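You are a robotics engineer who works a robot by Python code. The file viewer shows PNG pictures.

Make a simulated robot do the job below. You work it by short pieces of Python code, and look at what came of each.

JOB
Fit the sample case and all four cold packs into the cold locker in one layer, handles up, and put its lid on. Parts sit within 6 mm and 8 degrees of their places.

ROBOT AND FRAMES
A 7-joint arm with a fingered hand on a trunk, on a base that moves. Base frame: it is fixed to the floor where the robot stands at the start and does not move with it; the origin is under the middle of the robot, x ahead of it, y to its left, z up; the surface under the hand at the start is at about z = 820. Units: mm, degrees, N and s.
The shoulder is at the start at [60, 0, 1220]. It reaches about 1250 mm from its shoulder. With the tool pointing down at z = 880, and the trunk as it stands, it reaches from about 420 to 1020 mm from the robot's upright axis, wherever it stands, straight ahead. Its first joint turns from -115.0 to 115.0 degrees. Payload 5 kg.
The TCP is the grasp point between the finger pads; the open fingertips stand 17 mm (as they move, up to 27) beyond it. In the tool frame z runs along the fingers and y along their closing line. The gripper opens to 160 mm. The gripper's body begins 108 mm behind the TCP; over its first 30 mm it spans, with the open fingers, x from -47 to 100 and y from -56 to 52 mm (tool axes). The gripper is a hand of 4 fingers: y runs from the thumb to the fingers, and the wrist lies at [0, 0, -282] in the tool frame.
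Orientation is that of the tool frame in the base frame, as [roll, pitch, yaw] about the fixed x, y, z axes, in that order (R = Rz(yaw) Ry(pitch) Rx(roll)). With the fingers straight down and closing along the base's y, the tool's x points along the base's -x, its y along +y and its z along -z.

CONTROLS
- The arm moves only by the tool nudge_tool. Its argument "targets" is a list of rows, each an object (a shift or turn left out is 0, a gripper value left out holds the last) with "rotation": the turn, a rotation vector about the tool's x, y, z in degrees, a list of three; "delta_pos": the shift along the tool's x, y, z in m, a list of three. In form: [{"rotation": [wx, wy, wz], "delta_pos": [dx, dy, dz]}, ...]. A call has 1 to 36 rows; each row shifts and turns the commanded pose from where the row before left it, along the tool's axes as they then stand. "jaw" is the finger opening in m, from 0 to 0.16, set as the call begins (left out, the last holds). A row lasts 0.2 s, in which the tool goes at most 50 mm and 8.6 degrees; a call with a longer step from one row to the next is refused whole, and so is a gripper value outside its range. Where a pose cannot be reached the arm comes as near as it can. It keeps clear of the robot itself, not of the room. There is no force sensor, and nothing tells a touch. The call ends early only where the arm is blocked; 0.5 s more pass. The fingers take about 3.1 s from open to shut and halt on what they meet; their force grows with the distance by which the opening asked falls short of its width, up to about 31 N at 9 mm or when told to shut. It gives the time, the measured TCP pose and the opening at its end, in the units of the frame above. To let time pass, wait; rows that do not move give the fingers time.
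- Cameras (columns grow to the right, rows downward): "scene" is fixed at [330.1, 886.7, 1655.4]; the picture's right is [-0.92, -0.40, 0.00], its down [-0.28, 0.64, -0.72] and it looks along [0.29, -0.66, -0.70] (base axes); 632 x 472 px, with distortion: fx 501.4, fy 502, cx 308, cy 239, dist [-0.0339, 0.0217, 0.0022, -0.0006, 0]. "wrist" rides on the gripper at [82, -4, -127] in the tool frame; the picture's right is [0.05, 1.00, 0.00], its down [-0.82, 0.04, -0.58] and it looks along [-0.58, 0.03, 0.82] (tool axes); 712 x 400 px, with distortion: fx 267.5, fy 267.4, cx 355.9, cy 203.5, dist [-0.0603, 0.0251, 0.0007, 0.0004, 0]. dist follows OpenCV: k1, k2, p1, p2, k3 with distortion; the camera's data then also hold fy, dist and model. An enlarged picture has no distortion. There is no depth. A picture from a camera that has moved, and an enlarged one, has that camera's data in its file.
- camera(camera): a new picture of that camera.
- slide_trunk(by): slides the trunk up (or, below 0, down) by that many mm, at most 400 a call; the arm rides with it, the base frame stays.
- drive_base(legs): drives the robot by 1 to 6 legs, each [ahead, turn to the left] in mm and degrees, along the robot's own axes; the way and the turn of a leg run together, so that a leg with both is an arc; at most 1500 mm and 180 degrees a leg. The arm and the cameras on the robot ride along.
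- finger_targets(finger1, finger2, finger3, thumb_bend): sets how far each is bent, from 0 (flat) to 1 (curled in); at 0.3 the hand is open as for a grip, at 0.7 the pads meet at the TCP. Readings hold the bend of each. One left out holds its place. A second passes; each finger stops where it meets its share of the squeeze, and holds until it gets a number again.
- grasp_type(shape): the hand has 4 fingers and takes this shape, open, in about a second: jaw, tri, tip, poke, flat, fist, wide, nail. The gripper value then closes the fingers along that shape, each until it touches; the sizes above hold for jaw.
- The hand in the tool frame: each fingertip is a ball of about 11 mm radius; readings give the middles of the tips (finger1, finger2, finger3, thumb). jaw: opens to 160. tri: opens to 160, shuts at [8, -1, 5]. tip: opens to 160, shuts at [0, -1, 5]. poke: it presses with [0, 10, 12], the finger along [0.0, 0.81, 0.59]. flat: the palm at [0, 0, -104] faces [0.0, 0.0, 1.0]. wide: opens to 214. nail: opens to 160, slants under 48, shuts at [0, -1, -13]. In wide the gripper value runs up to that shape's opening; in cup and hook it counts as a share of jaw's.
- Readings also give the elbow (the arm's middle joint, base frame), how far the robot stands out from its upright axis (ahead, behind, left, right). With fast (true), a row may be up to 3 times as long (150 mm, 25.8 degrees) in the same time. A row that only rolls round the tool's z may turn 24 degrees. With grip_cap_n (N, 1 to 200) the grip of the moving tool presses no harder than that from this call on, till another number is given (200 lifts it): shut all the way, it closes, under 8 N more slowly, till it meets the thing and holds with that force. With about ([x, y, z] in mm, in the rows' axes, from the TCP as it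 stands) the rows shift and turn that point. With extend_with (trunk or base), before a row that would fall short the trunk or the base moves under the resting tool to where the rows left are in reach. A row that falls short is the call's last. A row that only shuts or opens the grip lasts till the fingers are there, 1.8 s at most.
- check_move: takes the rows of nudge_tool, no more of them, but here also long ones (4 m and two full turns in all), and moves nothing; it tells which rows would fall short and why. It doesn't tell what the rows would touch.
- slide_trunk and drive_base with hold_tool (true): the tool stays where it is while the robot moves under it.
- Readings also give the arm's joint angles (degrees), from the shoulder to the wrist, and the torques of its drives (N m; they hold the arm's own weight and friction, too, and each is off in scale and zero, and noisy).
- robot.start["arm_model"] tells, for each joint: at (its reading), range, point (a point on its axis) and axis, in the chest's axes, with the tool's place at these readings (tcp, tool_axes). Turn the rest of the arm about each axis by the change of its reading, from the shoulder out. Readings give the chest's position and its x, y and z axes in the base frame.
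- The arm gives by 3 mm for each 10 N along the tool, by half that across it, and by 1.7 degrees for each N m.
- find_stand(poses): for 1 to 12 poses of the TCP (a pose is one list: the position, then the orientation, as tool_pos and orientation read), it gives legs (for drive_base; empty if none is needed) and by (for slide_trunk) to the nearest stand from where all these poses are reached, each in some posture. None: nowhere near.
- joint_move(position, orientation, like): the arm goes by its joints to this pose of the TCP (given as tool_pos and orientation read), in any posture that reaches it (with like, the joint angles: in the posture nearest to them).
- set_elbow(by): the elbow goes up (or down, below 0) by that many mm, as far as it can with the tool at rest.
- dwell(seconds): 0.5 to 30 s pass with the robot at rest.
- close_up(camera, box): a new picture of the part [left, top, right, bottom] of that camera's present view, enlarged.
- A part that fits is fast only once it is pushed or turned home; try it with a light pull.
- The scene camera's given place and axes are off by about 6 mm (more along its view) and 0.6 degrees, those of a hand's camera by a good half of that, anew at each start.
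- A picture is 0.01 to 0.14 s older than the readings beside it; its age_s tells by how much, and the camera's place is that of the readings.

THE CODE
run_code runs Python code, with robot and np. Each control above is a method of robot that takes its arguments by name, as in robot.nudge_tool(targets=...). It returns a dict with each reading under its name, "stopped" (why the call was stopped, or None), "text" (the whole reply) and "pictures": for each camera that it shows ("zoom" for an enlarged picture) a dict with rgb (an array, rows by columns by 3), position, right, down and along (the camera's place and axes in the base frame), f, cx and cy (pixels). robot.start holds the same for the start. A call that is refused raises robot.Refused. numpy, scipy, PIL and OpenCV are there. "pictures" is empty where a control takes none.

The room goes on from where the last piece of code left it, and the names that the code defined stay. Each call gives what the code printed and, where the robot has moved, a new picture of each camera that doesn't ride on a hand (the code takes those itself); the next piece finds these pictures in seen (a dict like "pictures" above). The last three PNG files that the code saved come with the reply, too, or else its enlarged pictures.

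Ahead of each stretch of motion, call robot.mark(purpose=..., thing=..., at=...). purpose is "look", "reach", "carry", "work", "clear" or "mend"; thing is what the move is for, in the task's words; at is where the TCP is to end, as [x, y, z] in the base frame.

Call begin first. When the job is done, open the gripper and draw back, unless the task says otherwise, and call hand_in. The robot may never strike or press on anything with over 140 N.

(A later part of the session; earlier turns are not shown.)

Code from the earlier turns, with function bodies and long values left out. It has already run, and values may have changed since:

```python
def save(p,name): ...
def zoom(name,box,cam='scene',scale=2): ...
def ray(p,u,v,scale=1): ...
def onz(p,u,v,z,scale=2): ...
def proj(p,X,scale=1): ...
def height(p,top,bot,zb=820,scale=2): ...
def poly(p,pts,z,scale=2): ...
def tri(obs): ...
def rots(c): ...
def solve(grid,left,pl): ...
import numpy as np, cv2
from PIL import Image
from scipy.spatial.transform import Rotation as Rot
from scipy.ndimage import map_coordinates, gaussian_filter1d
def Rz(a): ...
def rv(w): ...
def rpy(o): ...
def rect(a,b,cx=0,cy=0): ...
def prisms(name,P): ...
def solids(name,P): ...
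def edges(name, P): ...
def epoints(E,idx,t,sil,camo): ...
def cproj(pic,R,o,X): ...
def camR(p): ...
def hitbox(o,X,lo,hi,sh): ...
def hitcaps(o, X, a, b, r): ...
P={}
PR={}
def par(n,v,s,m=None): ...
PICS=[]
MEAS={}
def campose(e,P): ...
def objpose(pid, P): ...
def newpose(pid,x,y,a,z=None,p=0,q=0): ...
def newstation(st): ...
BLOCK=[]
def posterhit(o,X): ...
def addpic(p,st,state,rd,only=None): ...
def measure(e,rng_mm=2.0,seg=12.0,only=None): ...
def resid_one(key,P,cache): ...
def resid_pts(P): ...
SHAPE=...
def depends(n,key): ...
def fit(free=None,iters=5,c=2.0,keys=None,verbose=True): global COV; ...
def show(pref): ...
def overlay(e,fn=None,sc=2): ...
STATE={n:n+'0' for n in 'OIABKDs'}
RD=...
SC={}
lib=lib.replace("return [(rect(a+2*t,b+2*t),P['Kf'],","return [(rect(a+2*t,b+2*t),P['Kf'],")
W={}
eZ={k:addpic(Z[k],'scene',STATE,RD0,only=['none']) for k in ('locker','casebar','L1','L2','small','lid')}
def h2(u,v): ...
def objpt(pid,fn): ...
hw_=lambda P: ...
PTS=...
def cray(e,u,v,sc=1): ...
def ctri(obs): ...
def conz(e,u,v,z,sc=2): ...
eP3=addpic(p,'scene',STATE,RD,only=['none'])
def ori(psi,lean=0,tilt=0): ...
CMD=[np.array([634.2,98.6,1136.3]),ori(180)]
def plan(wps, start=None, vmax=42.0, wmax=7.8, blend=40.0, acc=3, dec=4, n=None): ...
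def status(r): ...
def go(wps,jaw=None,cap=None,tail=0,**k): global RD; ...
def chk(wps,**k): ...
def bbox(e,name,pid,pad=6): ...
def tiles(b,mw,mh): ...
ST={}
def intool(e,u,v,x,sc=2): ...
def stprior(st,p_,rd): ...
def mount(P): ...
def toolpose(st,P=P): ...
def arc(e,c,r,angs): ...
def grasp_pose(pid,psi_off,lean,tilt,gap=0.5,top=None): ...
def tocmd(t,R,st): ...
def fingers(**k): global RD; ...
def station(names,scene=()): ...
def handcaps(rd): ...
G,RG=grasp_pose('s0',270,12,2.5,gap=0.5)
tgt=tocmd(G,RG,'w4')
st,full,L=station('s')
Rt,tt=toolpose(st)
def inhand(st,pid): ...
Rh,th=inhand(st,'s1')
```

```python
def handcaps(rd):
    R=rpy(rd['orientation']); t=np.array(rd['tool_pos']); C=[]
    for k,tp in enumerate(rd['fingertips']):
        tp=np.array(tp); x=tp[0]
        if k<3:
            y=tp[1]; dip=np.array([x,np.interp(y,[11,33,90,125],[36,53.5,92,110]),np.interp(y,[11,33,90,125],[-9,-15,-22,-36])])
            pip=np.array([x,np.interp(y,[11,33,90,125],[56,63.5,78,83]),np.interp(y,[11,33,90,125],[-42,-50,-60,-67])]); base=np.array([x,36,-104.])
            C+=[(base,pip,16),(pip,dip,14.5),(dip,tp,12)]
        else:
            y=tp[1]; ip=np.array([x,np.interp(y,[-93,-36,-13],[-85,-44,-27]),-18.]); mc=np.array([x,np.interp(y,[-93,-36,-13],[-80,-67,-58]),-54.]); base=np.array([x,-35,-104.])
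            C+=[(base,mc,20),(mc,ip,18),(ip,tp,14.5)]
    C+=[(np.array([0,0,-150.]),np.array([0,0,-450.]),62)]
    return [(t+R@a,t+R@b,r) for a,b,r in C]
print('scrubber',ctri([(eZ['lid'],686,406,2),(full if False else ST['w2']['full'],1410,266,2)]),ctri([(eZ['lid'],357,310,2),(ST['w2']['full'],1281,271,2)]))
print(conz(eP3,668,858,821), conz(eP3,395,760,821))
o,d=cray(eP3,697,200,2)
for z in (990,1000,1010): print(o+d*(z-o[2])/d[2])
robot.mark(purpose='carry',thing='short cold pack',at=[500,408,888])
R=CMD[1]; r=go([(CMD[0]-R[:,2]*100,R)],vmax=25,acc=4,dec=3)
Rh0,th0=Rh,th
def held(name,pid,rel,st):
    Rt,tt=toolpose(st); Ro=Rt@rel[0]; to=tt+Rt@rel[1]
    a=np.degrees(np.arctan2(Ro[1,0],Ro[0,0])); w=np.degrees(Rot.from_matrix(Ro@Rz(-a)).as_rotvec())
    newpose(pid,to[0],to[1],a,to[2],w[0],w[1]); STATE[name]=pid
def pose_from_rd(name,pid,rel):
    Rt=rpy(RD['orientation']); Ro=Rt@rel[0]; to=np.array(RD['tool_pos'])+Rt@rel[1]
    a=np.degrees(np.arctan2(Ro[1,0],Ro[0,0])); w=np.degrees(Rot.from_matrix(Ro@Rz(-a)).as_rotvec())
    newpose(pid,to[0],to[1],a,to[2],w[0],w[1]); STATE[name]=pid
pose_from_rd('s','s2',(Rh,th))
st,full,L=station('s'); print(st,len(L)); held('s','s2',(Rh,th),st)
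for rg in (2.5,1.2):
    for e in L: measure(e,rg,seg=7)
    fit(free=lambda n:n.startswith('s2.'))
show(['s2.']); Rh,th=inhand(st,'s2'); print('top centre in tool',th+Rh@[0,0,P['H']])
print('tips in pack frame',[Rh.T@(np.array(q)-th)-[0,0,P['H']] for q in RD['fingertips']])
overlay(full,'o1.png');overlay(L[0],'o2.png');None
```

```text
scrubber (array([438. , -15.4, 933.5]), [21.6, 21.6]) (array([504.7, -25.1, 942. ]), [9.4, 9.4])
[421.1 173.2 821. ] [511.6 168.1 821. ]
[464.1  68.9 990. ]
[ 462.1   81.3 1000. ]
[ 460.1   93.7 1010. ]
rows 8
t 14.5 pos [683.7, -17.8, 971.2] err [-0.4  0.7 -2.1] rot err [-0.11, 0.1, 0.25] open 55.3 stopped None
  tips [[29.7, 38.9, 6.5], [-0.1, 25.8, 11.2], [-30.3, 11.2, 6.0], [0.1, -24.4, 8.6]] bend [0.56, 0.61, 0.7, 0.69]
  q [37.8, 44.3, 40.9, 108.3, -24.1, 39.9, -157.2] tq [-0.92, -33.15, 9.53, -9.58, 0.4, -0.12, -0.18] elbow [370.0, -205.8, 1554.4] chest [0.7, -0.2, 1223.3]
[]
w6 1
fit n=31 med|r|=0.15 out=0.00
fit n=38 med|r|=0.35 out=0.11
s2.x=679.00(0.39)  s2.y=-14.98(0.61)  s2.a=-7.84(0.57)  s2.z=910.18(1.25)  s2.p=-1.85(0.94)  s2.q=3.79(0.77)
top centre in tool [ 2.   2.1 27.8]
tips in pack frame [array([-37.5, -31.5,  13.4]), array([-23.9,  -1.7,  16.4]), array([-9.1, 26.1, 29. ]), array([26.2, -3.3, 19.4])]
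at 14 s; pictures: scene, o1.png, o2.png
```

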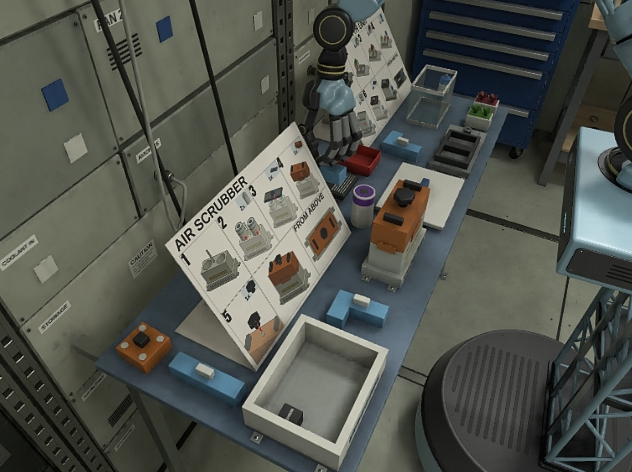

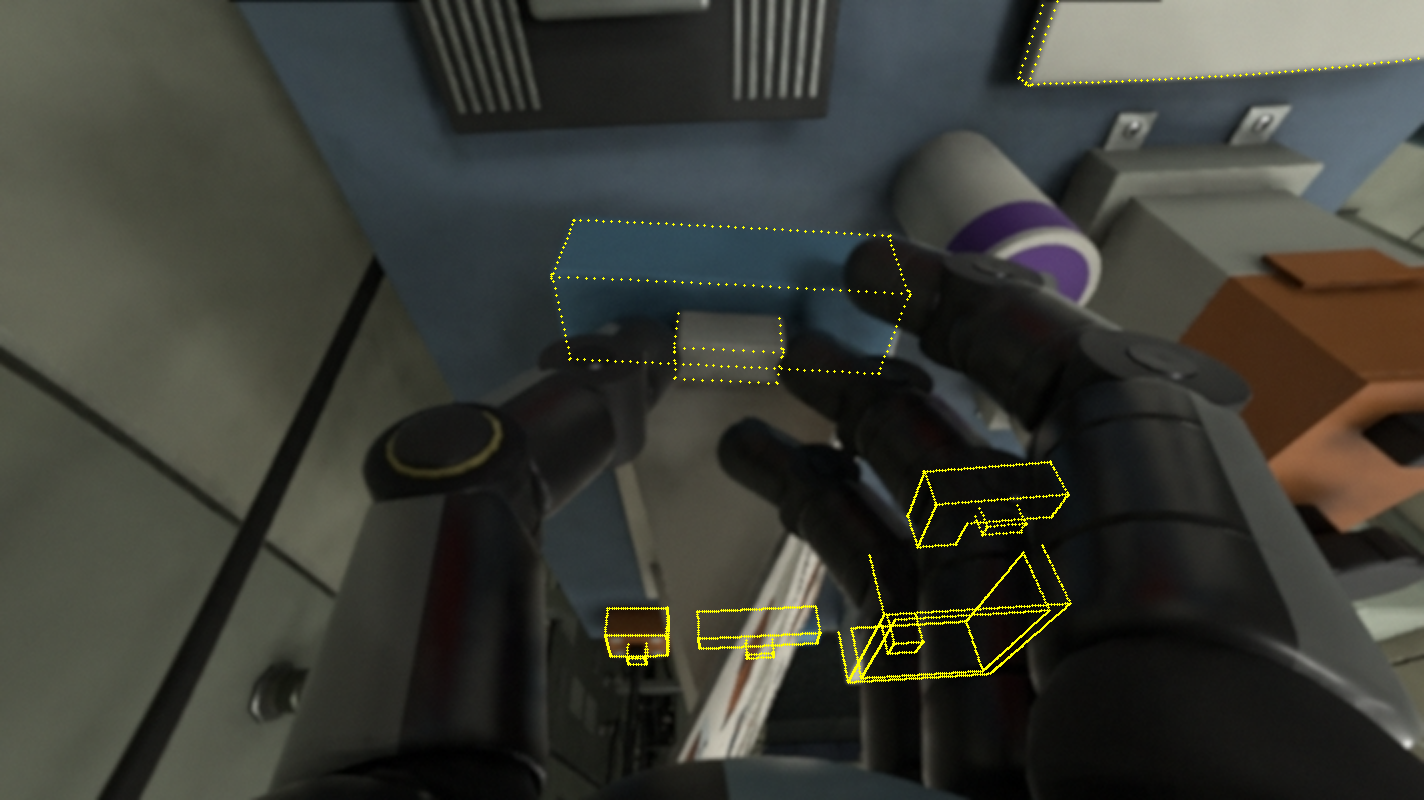

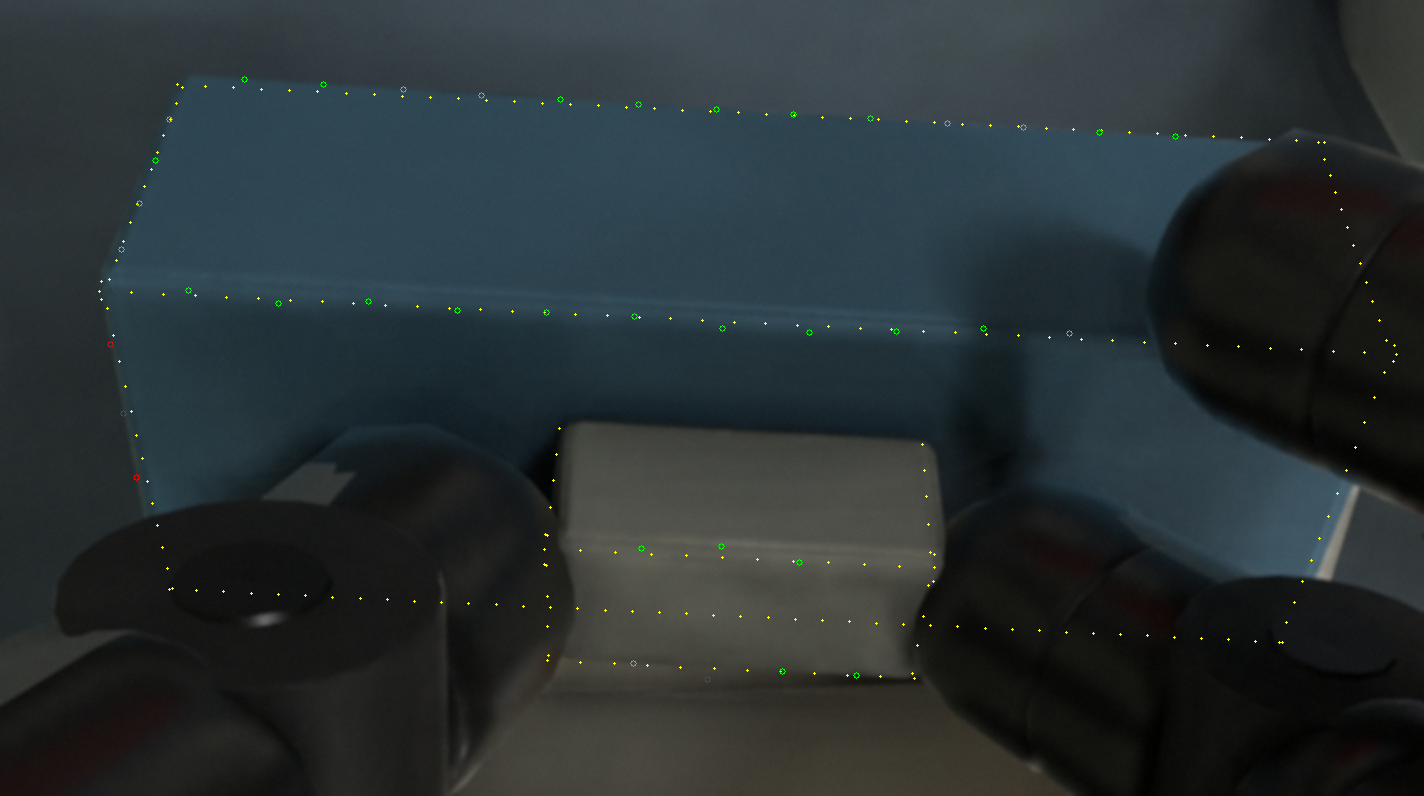

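```python
lib=lib.replace("if f=='': E.append(","if f=='h' and name!='K': E.append((a-r*N[i]+(z0+r)*up,b-r*N[i]+(z0+r)*up,N[i],-up,r,'hbase'))\n            if f=='': E.append(")
exec(lib); open('lib.py','w').write(lib)
# edge indices changed: remeasure all
def remeasure():
    for e in PICS:
        ks=[k for k in MEAS if k[0]==e['id']]
        if ks: measure(e,1.2)
remeasure()
eZs=addpic(robot.close_up(camera='scene',box=[300,140,380,200])['pictures']['zoom'],'scene',STATE,RD,only=['s'])
e=L[0]
PTS[:]=[(objpt('s2',lambda P:[-53.3,7.0,P['H']-0.3]),[],1)][:0]
e['caps']=[(a,b,r-1.5) for a,b,r in e['caps']]
P['s2.q']=0;P['s2.p']=0;P['s2.a']=-9.5
for rg in (3,2,1.2):
    measure(e,rg,seg=6); fit(free=lambda n:n.startswith('s2.'),c=4)
show(['s2.'])
overlay(e,'o1.png');overlay(eZs,'o2.png');Image.fromarray(cv2.resize(np.clip(e['pic']['rgb']*2.2,0,255).astype(np.uint8),None,fx=2,fy=2,interpolation=cv2.INTER_CUBIC)).save('o3.png')
```

```text
fit n=53 med|r|=0.81 out=0.04
fit n=55 med|r|=0.77 out=0.04
fit n=51 med|r|=0.76 out=0.02
s2.x=678.74(0.12)  s2.y=-15.27(0.24)  s2.a=-7.31(0.25)  s2.z=913.34(0.17)  s2.p=1.16(0.39)  s2.q=2.87(0.21)
at 14 s; pictures: o1.png, o2.png, o3.png
```

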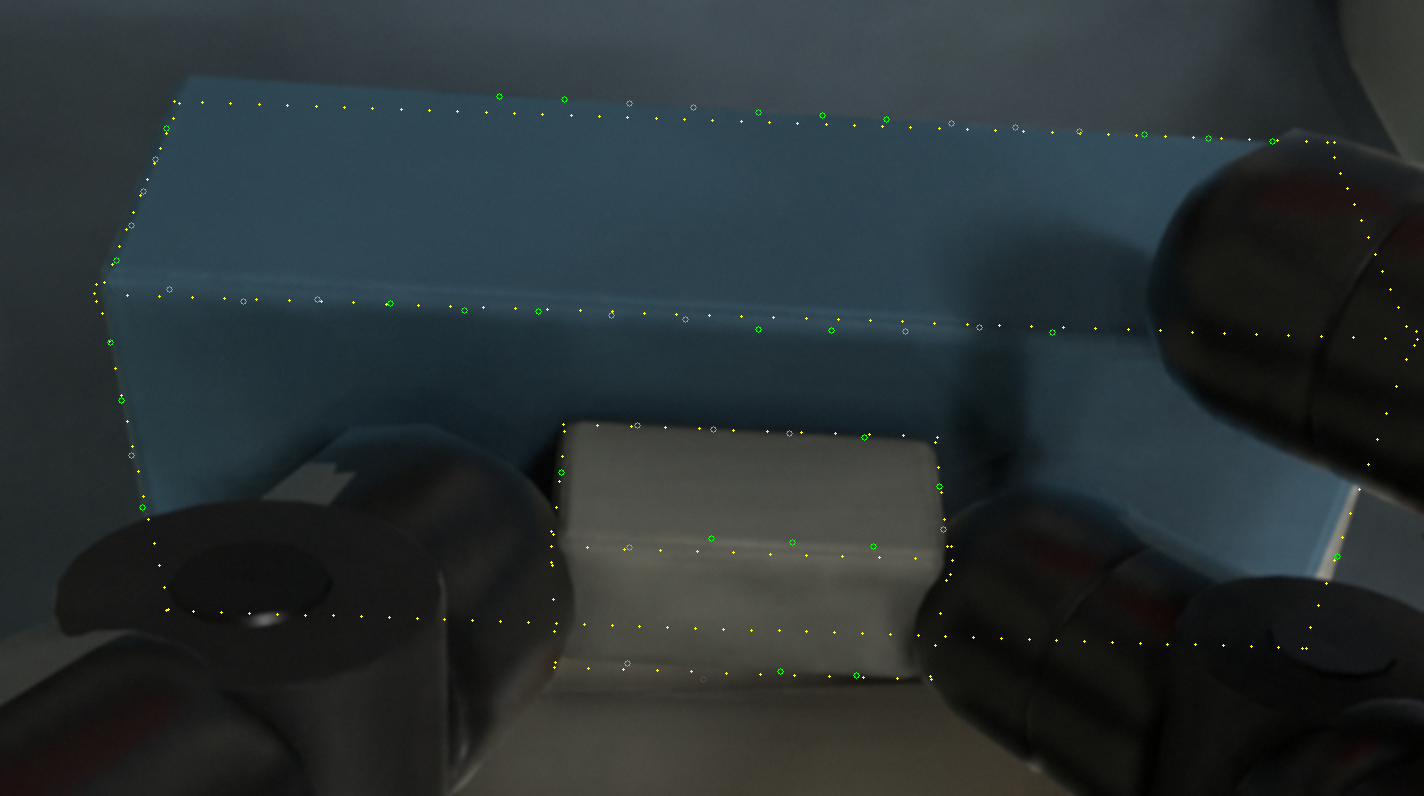

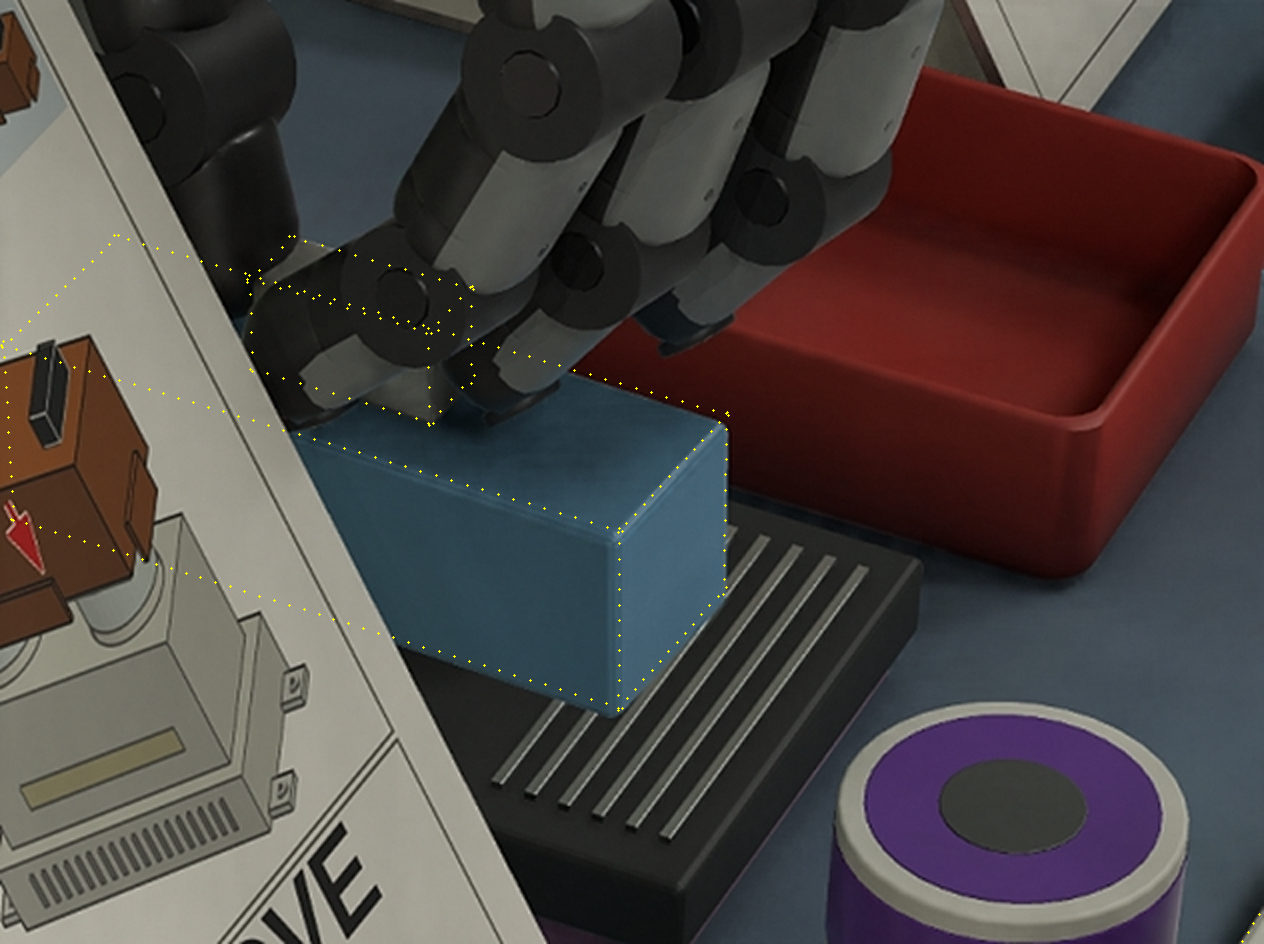

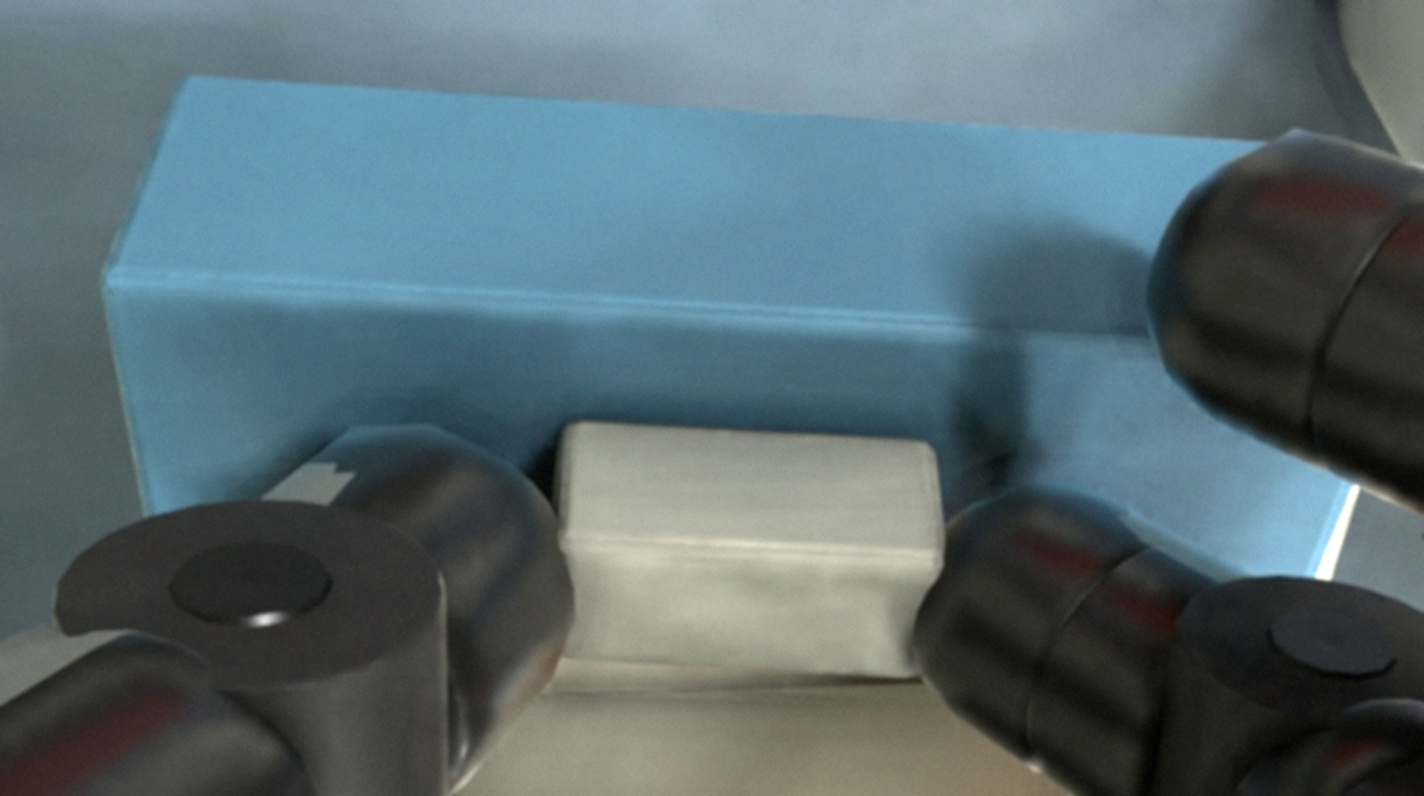

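```python
e=L[0]; MEAS.pop((e['id'],'s'),None)
# pack frame: +x is far from the robot
PTS[:]=[(objpt('s2',lambda P:[52.9,-16.9,0.6]),[(e,*h2(188,75))],2),(objpt('s2',lambda P:[53,-17,P['H']-0.5]),[(e,*h2(104,281))],2),
 (objpt('s2',lambda P:[15.2,-6.5,P['H']+0.6]),[(e,*h2(568,421))],3),(objpt('s2',lambda P:[-15.2,-6.5,P['H']+0.6]),[(e,*h2(934,441))],3),
 (objpt('s2',lambda P:[-53,-17,P['H']-0.5]),[(eZs,*h2(727,423))],1.5),(objpt('s2',lambda P:[-53,17,P['H']-0.5]),[(eZs,*h2(613,539))],1.5),(objpt('s2',lambda P:[-53,17,0.5]),[(eZs,*h2(614,717))],1.5)]
fr=lambda n:n.startswith('s2.') or n.startswith('w6_')
fit(free=fr); show(['s2.','w6_']); print(resid_pts(P)); PTS.clear()
for rg in (1.0,0.8):
    measure(e,rg,seg=6); measure(eZs,rg,seg=6); fit(free=fr)
fit(); show(['s2.','w6_','wc','sc']+SHAPE+['zt'])
Rh,th=inhand('w6','s2'); print('top centre in tool',th+Rh@[0,0,P['H']])
print('tips in pack frame',[Rh.T@(np.array(q)-th)-[0,0,P['H']] for q in RD['fingertips']])
overlay(e,'o1.png');overlay(eZs,'o2.png');None
```

```text
fit n=14 med|r|=0.48 out=0.00
s2.x=678.16(0.37)  s2.y=-16.08(0.64)  s2.a=-9.12(0.44)  s2.z=912.84(0.59)  s2.p=-0.56(0.71)  s2.q=3.21(0.47)  w6_0=-0.48(0.38)  w6_1=0.36(0.49)  w6_2=0.52(0.48)  w6_3=-0.01(0.07)  w6_4=-0.02(0.07)  w6_5=0.05(0.07)
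[-0.7  0.8  0.4 -0.9  1.1 -0.2 -0.2  0.2 -0.5 -0.4 -0.2  1.   0.3 -0.7]
fit n=78 med|r|=0.49 out=0.05
fit n=71 med|r|=0.46 out=0.04
fit n=905 med|r|=0.27 out=0.01
cell=35.99(0.10)  gap=0.97(0.14)  H=33.39(0.19)  hl=31.72(0.13)  hw=13.97(0.14)  hh=17.05(0.14)  rr=1.99(0.18)  rh=2.20(0.19)  kw=22.06(0.16)  Ka=145.76(0.37)  Kb=181.93(0.44)  Kt=13.76(0.10)  Kf=14.00(0.36)  Kh=73.42(0.28)  sw=34.76(0.23)  sx=18.02(0.63)  sy=72.30(1.02)  sh=33.84(2.41)  rs=1.49(0.30)  Da=173.32(0.44)  Db=209.84(0.67)  Dp=7.45(0.55)  Dh=17.69(0.34)  rd=1.90(0.44)  dw=16.00(2.00)  dl=60.00(10.00)  dh=22.00(5.00)  zt=820.98(2.02)  sc0=-2.86(3.22)  wc0=-2.34(0.76)  sc1=5.10(1.75)  wc1=1.46(1.40)  sc2=-0.21(2.89)  wc2=3.19(1.67)  sc3=-0.40(0.03)  wc3=0.21(0.08)  sc4=0.29(0.15)  wc4=-0.14(0.13)  sc5=0.19(0.14)  wc5=-0.34(0.17)  rk=0.46(0.21)  s2.x=678.25(0.62)  s2.y=-15.36(0.77)  s2.a=-7.44(0.32)  s2.z=912.17(2.01)  s2.p=0.08(0.35)  s2.q=3.12(0.21)  w6_0=-0.44(0.36)  w6_1=0.71(0.45)  w6_2=0.13(0.41)  w6_3=-0.02(0.07)  w6_4=-0.02(0.07)  w6_5=0.05(0.07)
top centre in tool [ 3.3  2.8 24.6]
tips in pack frame [array([-36.8, -28.8,  11.9]), array([-23. ,   1. ,  13.7]), array([-7.8, 29.1, 25.3]), array([27.1, -0.9, 16.5])]
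at 14 s; pictures: o1.png, o2.png
```

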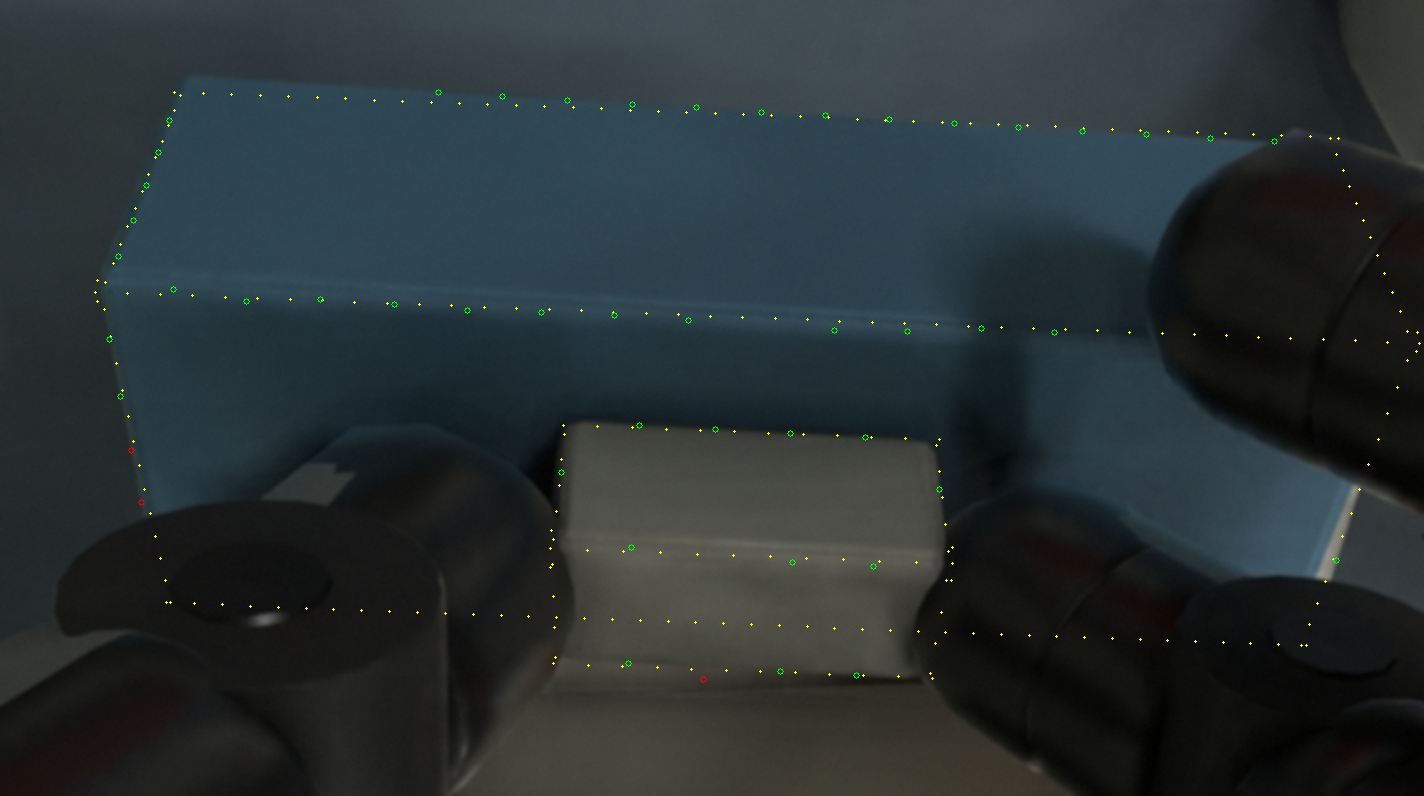

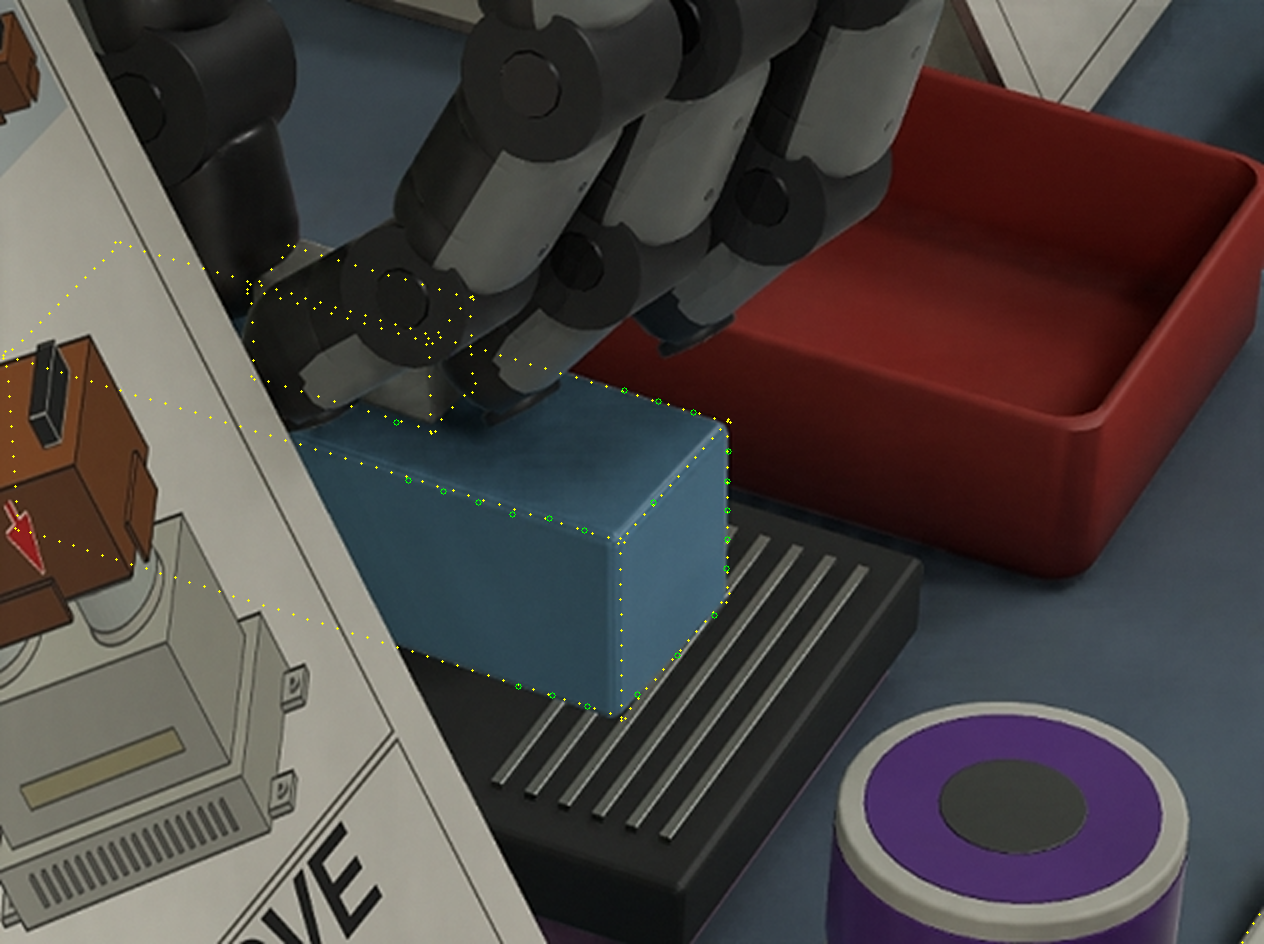

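```python
lib=lib.replace("if f=='': E.append((a-r*N[i]+(z0+r)*up,b-r*N[i]+(z0+r)*up,","tp=P['tp'] if (f=='' and name!='D') else 0\n            if f=='': E.append((a-(r+tp)*N[i]+(z0+r)*up,b-(r+tp)*N[i]+(z0+r)*up,")
lib=lib.replace("E.append((o+z0*up,o+z1*up,","E.append((o+z0*up-tp*(N[i]+N[j]),o+z1*up,")
exec(lib); open('lib.py','w').write(lib); par('tp',0,1); SHAPE.append('tp')
def measure(e,rng_mm=2.0,seg=None,only=None):
    seg=seg or e.get('seg',10.); e['seg']=seg
    p=e['pic']; img=p['rgb'].astype(np.float32); Hh,Ww=img.shape[:2]
    R,o=campose(e,P); wrist=e['st']!='scene'
    SOL={n_:(objpose(pid_,P),solids(n_,P)) for n_,pid_ in e['state'].items()}
    for name,pid in e['state'].items():
        if e['only'] and name not in e['only']: continue
        if only and name not in only: continue
        MEAS.pop((e['id'],name),None)
        Ro,to=objpose(pid,P); E=edges(name,P); oc=Ro.T@(o-to); out=[]; free=pid+'.z' in P
        for k in range(len(E[0])):
            a,b,n1,n2,r,kind=[E[j][k] for j in range(6)]
            if kind=='conc': continue
            L=np.linalg.norm(b-a); m=3.0 if r>0.8 else 1.5
            if L<2*m+3: continue
            ns=max(1,int(round((L-2*m)/seg))); bd=np.linspace(m,L-m,ns+1)/L
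            for s0,s1 in zip(bd[:-1],bd[1:]):
                t=np.linspace(s0,s1,9); mid=a+(b-a)*t[4]; v=oc-mid; v/=np.linalg.norm(v)
                c1,c2=v@n1,v@n2
                if c1<=0 and c2<=0: continue
                sil=not(c1>0 and c2>0)
                if kind=='botinner':
                    if c1<0.15: continue
                    sil=True
                if min(abs(c1),abs(c2))<0.04: continue
                if not sil and r>0.8 and kind.startswith('ver'): continue
                Xo,d=epoints(E,np.full(9,k),t,np.full(9,sil),oc); X=Xo@Ro.T+to
                uv,dep=cproj(p,R,o,X)
                if dep.min()<30 or uv[:,0].min()<6 or uv[:,1].min()<6 or uv[:,0].max()>Ww-7 or uv[:,1].max()>Hh-7: continue
                hid=posterhit(o,X); Xs=X+(o-X)/np.linalg.norm(o-X,axis=1)[:,None]*2.5
                for n_,((R_,t_),S_) in SOL.items():
                    for lo,hi in S_:
                        if n_==name: hid|=hitbox(R_.T@(o-t_),(X-t_)@R_,lo,hi,0.9+(2.0*(kind[:3] in('bot','ver'))*max(0,P['tp']) if name not in 'KD' else 0) if r>0.8 else 0.35)
                        else: hid|=hitbox(R_.T@(o-t_),(Xs-t_)@R_,lo,hi,-0.7)
                    if hid.any(): break
                if hid.any(): continue
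                for lo,hi in BLOCK: hid|=hitbox(o,X,lo,hi,0)
                for ca,cb,cr in (e['caps'][:-1] if wrist else e['caps']): hid|=hitcaps(o,X[::4],ca,cb,cr).any()
                if hid.any(): continue
                tg=uv[-1]-uv[0]; ln=np.linalg.norm(tg)
                if ln<3: continue
                tg/=ln; nr=np.array([-tg[1],tg[0]]); ppm=p['f']/dep[4]
                if (cproj(p,R,o,X[4]+Ro@(n1+n2))[0][0]-uv[4])@nr<0: nr=-nr
                rg=max(2.5,rng_mm*ppm); ss=np.arange(-rg-7,rg+7.01,0.25)
                N=int(max(9,ln)); pts=np.stack([np.interp(np.linspace(0,8,N),np.arange(9),uv[:,j]) for j in (0,1)],1)
                G=pts[:,None,:]+ss[None,:,None]*nr
                prof=np.stack([map_coordinates(img[:,:,c],[G[...,1],G[...,0]],order=1,mode='nearest').mean(0) for c in range(3)],1)
                gr=np.linalg.norm(gaussian_filter1d(prof,4,axis=0,order=1),axis=1)*4
                sc_=gr.copy(); body=name in 'sIABO' and not(kind.endswith('h') or kind=='hbase')
                if sil and name in 'sIABO':
                    bl=(prof[:,2]-prof[:,0])/(prof.sum(1)+6)*(-1 if name=='O' else 1); bl=gaussian_filter1d(bl,3)
                    ins,ou=np.roll(bl,12),np.roll(bl,-12)
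                    if body: sc_=np.sqrt(gr)*(0.2+np.clip((ins-ou)/0.06,0,1.5))*(np.roll(bl,18)>0.11)
                    else: sc_=np.sqrt(gr)*(0.3+np.clip((ou-ins)/0.1,0,1))
                w=np.where(abs(ss)<=rg)[0]; i=w[np.argmax(sc_[w]*np.exp(-0.5*(ss[w]/(1.3*rg))**2))]
                if sc_[i]<=0: continue
                i0=i
                while 0<i<len(gr)-1 and max(gr[i-1],gr[i+1])>gr[i]: i+=1 if gr[i+1]>gr[i-1] else -1
                if abs(ss[i])>=rg or gr[i]<1.3 or abs(i-i0)>10: continue
                den=gr[i-1]-2*gr[i]+gr[i+1]; off=ss[i]+(0.25*0.5*(gr[i-1]-gr[i+1])/den if den<0 else 0)
                sg=np.hypot(0.3,0.12*ppm)
                if not sil and r>0.8: sg=np.hypot(sg,0.9*ppm)
                if kind.startswith('bot') and not free: sg=np.hypot(sg,0.5*ppm)
                if kind=='hbase': sg=np.hypot(sg,0.4*ppm)
                if gr[i]<3: sg*=1.5
                out.append((k,t[4],sil,*(uv[4]+off*nr),*nr,sg,ppm))
        if out: MEAS[(e['id'],name)]=np.array(out,float)
P.update({'s2.x':678.2,'s2.y':-16.0,'s2.a':-9.1,'s2.z':912.8,'s2.p':-0.5,'s2.q':3.2})
for key in [k for k in MEAS if PICS[k[0]]['st']=='w5']: MEAS.pop(key)
import time; t0=time.time()
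for it in range(3):
    remeasure(); fit()
print(time.time()-t0)
show(['s2.','w6_','wc','sc']+SHAPE+['zt'])
Rh,th=inhand('w6','s2'); print('top centre in tool',th+Rh@[0,0,P['H']])
print('tips in pack frame',[Rh.T@(np.array(q)-th)-[0,0,P['H']] for q in RD['fingertips']])
overlay(e,'o1.png');overlay(eZs,'o2.png');overlay(SC['I'],'o3.png');None
```

```text
fit n=1126 med|r|=0.26 out=0.01
fit n=1111 med|r|=0.26 out=0.01
fit n=1112 med|r|=0.26 out=0.01
45.26011562347412
cell=36.03(0.09)  gap=1.13(0.12)  H=33.28(0.15)  hl=31.76(0.14)  hw=14.09(0.15)  hh=17.22(0.13)  rr=1.68(0.16)  rh=2.22(0.21)  kw=22.08(0.17)  Ka=145.92(0.35)  Kb=182.15(0.42)  Kt=13.72(0.08)  Kf=13.94(0.23)  Kh=73.19(0.24)  sw=34.79(0.21)  sx=18.06(0.62)  sy=72.32(1.02)  sh=33.85(2.41)  rs=1.49(0.30)  Da=173.36(0.43)  Db=210.09(0.67)  Dp=7.35(0.41)  Dh=17.66(0.31)  rd=1.96(0.45)  dw=16.00(2.00)  dl=60.00(10.00)  dh=22.00(5.00)  zt=820.79(2.02)  sc0=-2.77(3.21)  wc0=-2.21(0.75)  sc1=5.06(1.73)  wc1=1.41(1.39)  sc2=-1.37(2.84)  wc2=2.98(1.66)  sc3=-0.42(0.02)  wc3=0.20(0.07)  sc4=0.28(0.15)  wc4=-0.13(0.13)  sc5=0.18(0.14)  wc5=-0.33(0.17)  rk=0.03(0.16)  s2.x=678.20(0.61)  s2.y=-16.00(0.75)  s2.a=-8.60(0.31)  s2.z=912.20(2.03)  s2.p=-0.37(0.37)  s2.q=3.43(0.37)  w6_0=-0.60(0.36)  w6_1=0.37(0.48)  w6_2=0.48(0.46)  w6_3=-0.01(0.07)  w6_4=-0.01(0.07)  w6_5=0.05(0.07)  tp=0.01(0.05)
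top centre in tool [ 3.5  2.5 25.1]
tips in pack frame [array([-36.6, -29.6,  11.9]), array([-23.4,   0.5,  14.1]), array([-8.9, 28.7, 26. ]), array([26.8, -0.4, 17. ])]
at 14 s; pictures: o1.png, o2.png, o3.png
```

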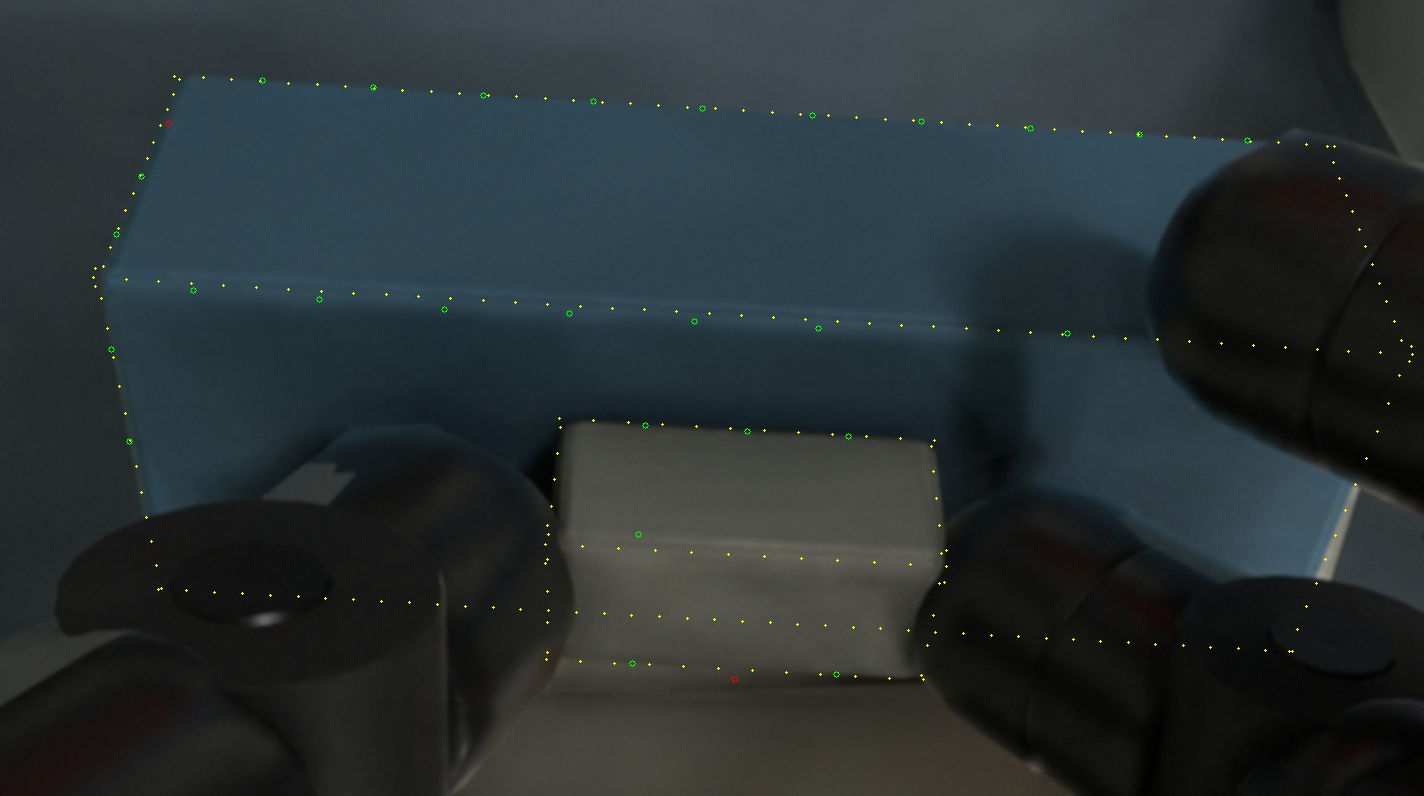

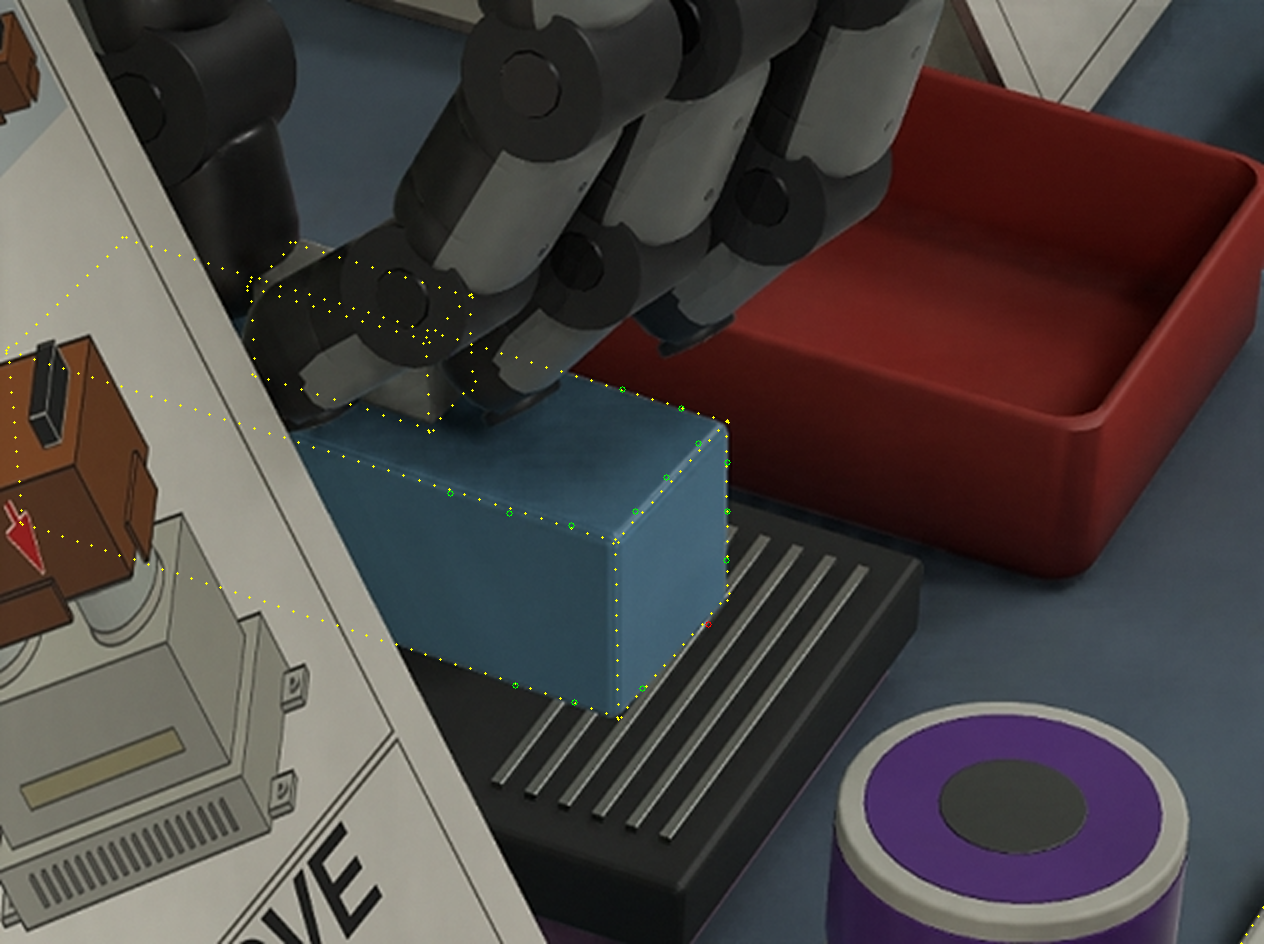

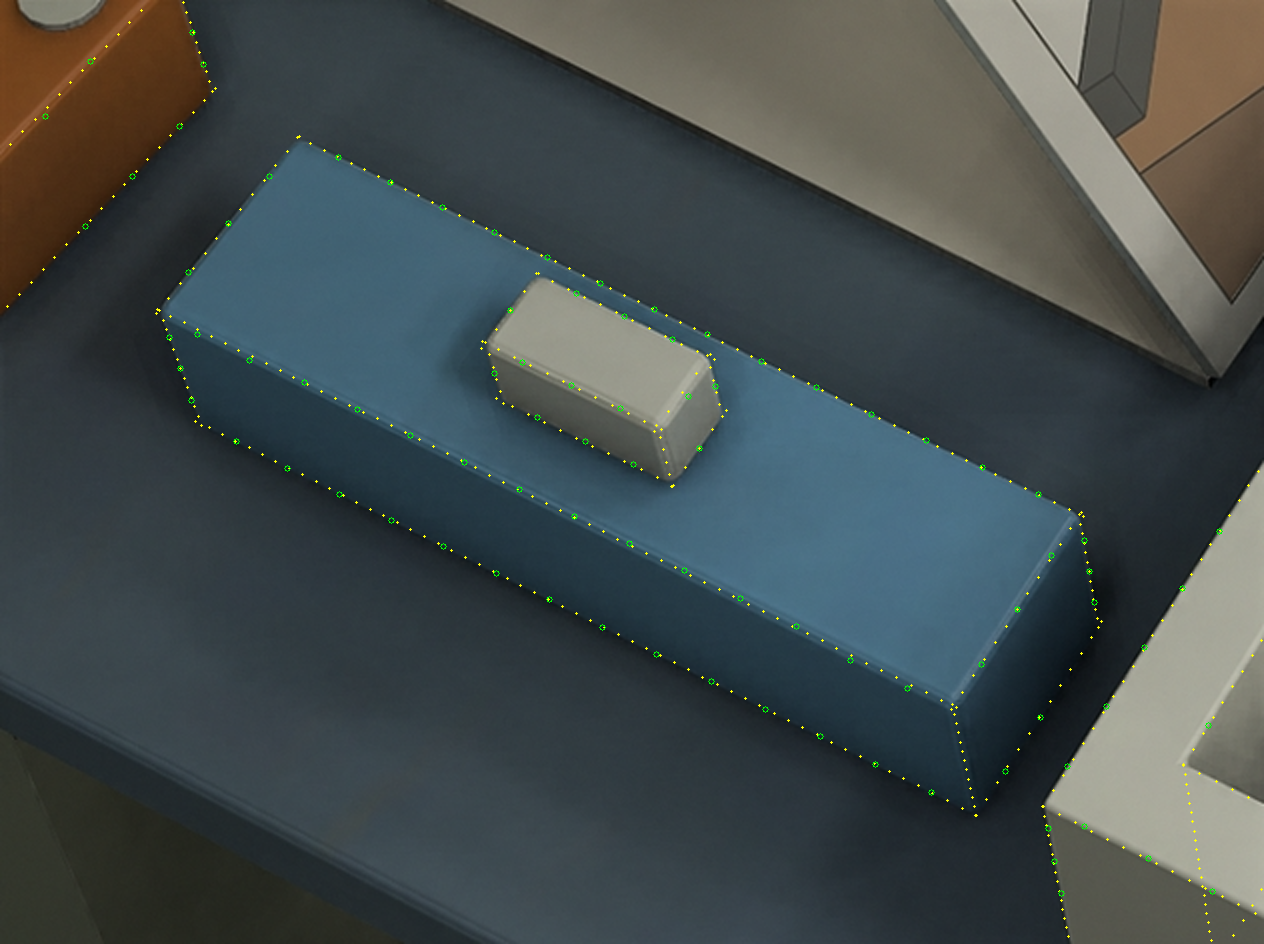

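```python
PR['tp']=(0,0.001); P['tp']=0; PR['rk']=(0.3,0.05)
r=fingers(finger1=0.0,finger3=0.0)
a=L[0]['pic']
b=bbox(ST['w6']['full'],'s','s2'); 
p=robot.camera(camera='wrist')['pictures']['wrist']
A_=ST['w6']['full']['pic']['rgb'][95:215,255:475]; B_=p['rgb'][95:215,255:475]
Image.fromarray(cv2.resize(np.clip(np.vstack([A_,B_])*2.0,0,255).astype(np.uint8),None,fx=4,fy=4,interpolation=cv2.INTER_CUBIC)).save('o1.png')
```

```text
t 15.7 pos [683.6, -17.9, 970.9] err [-0.5  0.6 -2.4] rot err [-0.11, 0.1, 0.25] open 106.4 stopped None
  tips [[29.8, 93.2, 0.2], [-0.1, 25.8, 11.2], [-30.3, 60.6, 12.3], [0.1, -24.4, 8.6]] bend [0.29, 0.61, 0.44, 0.69]
  q [37.8, 44.3, 40.9, 108.3, -24.1, 39.9, -157.2] tq [-0.76, -33.37, 9.91, -9.18, 0.42, -0.16, -0.21] elbow [370.0, -205.8, 1554.4] chest [0.6, -0.3, 1223.3]
at 16 s; pictures: scene, o1.png
```

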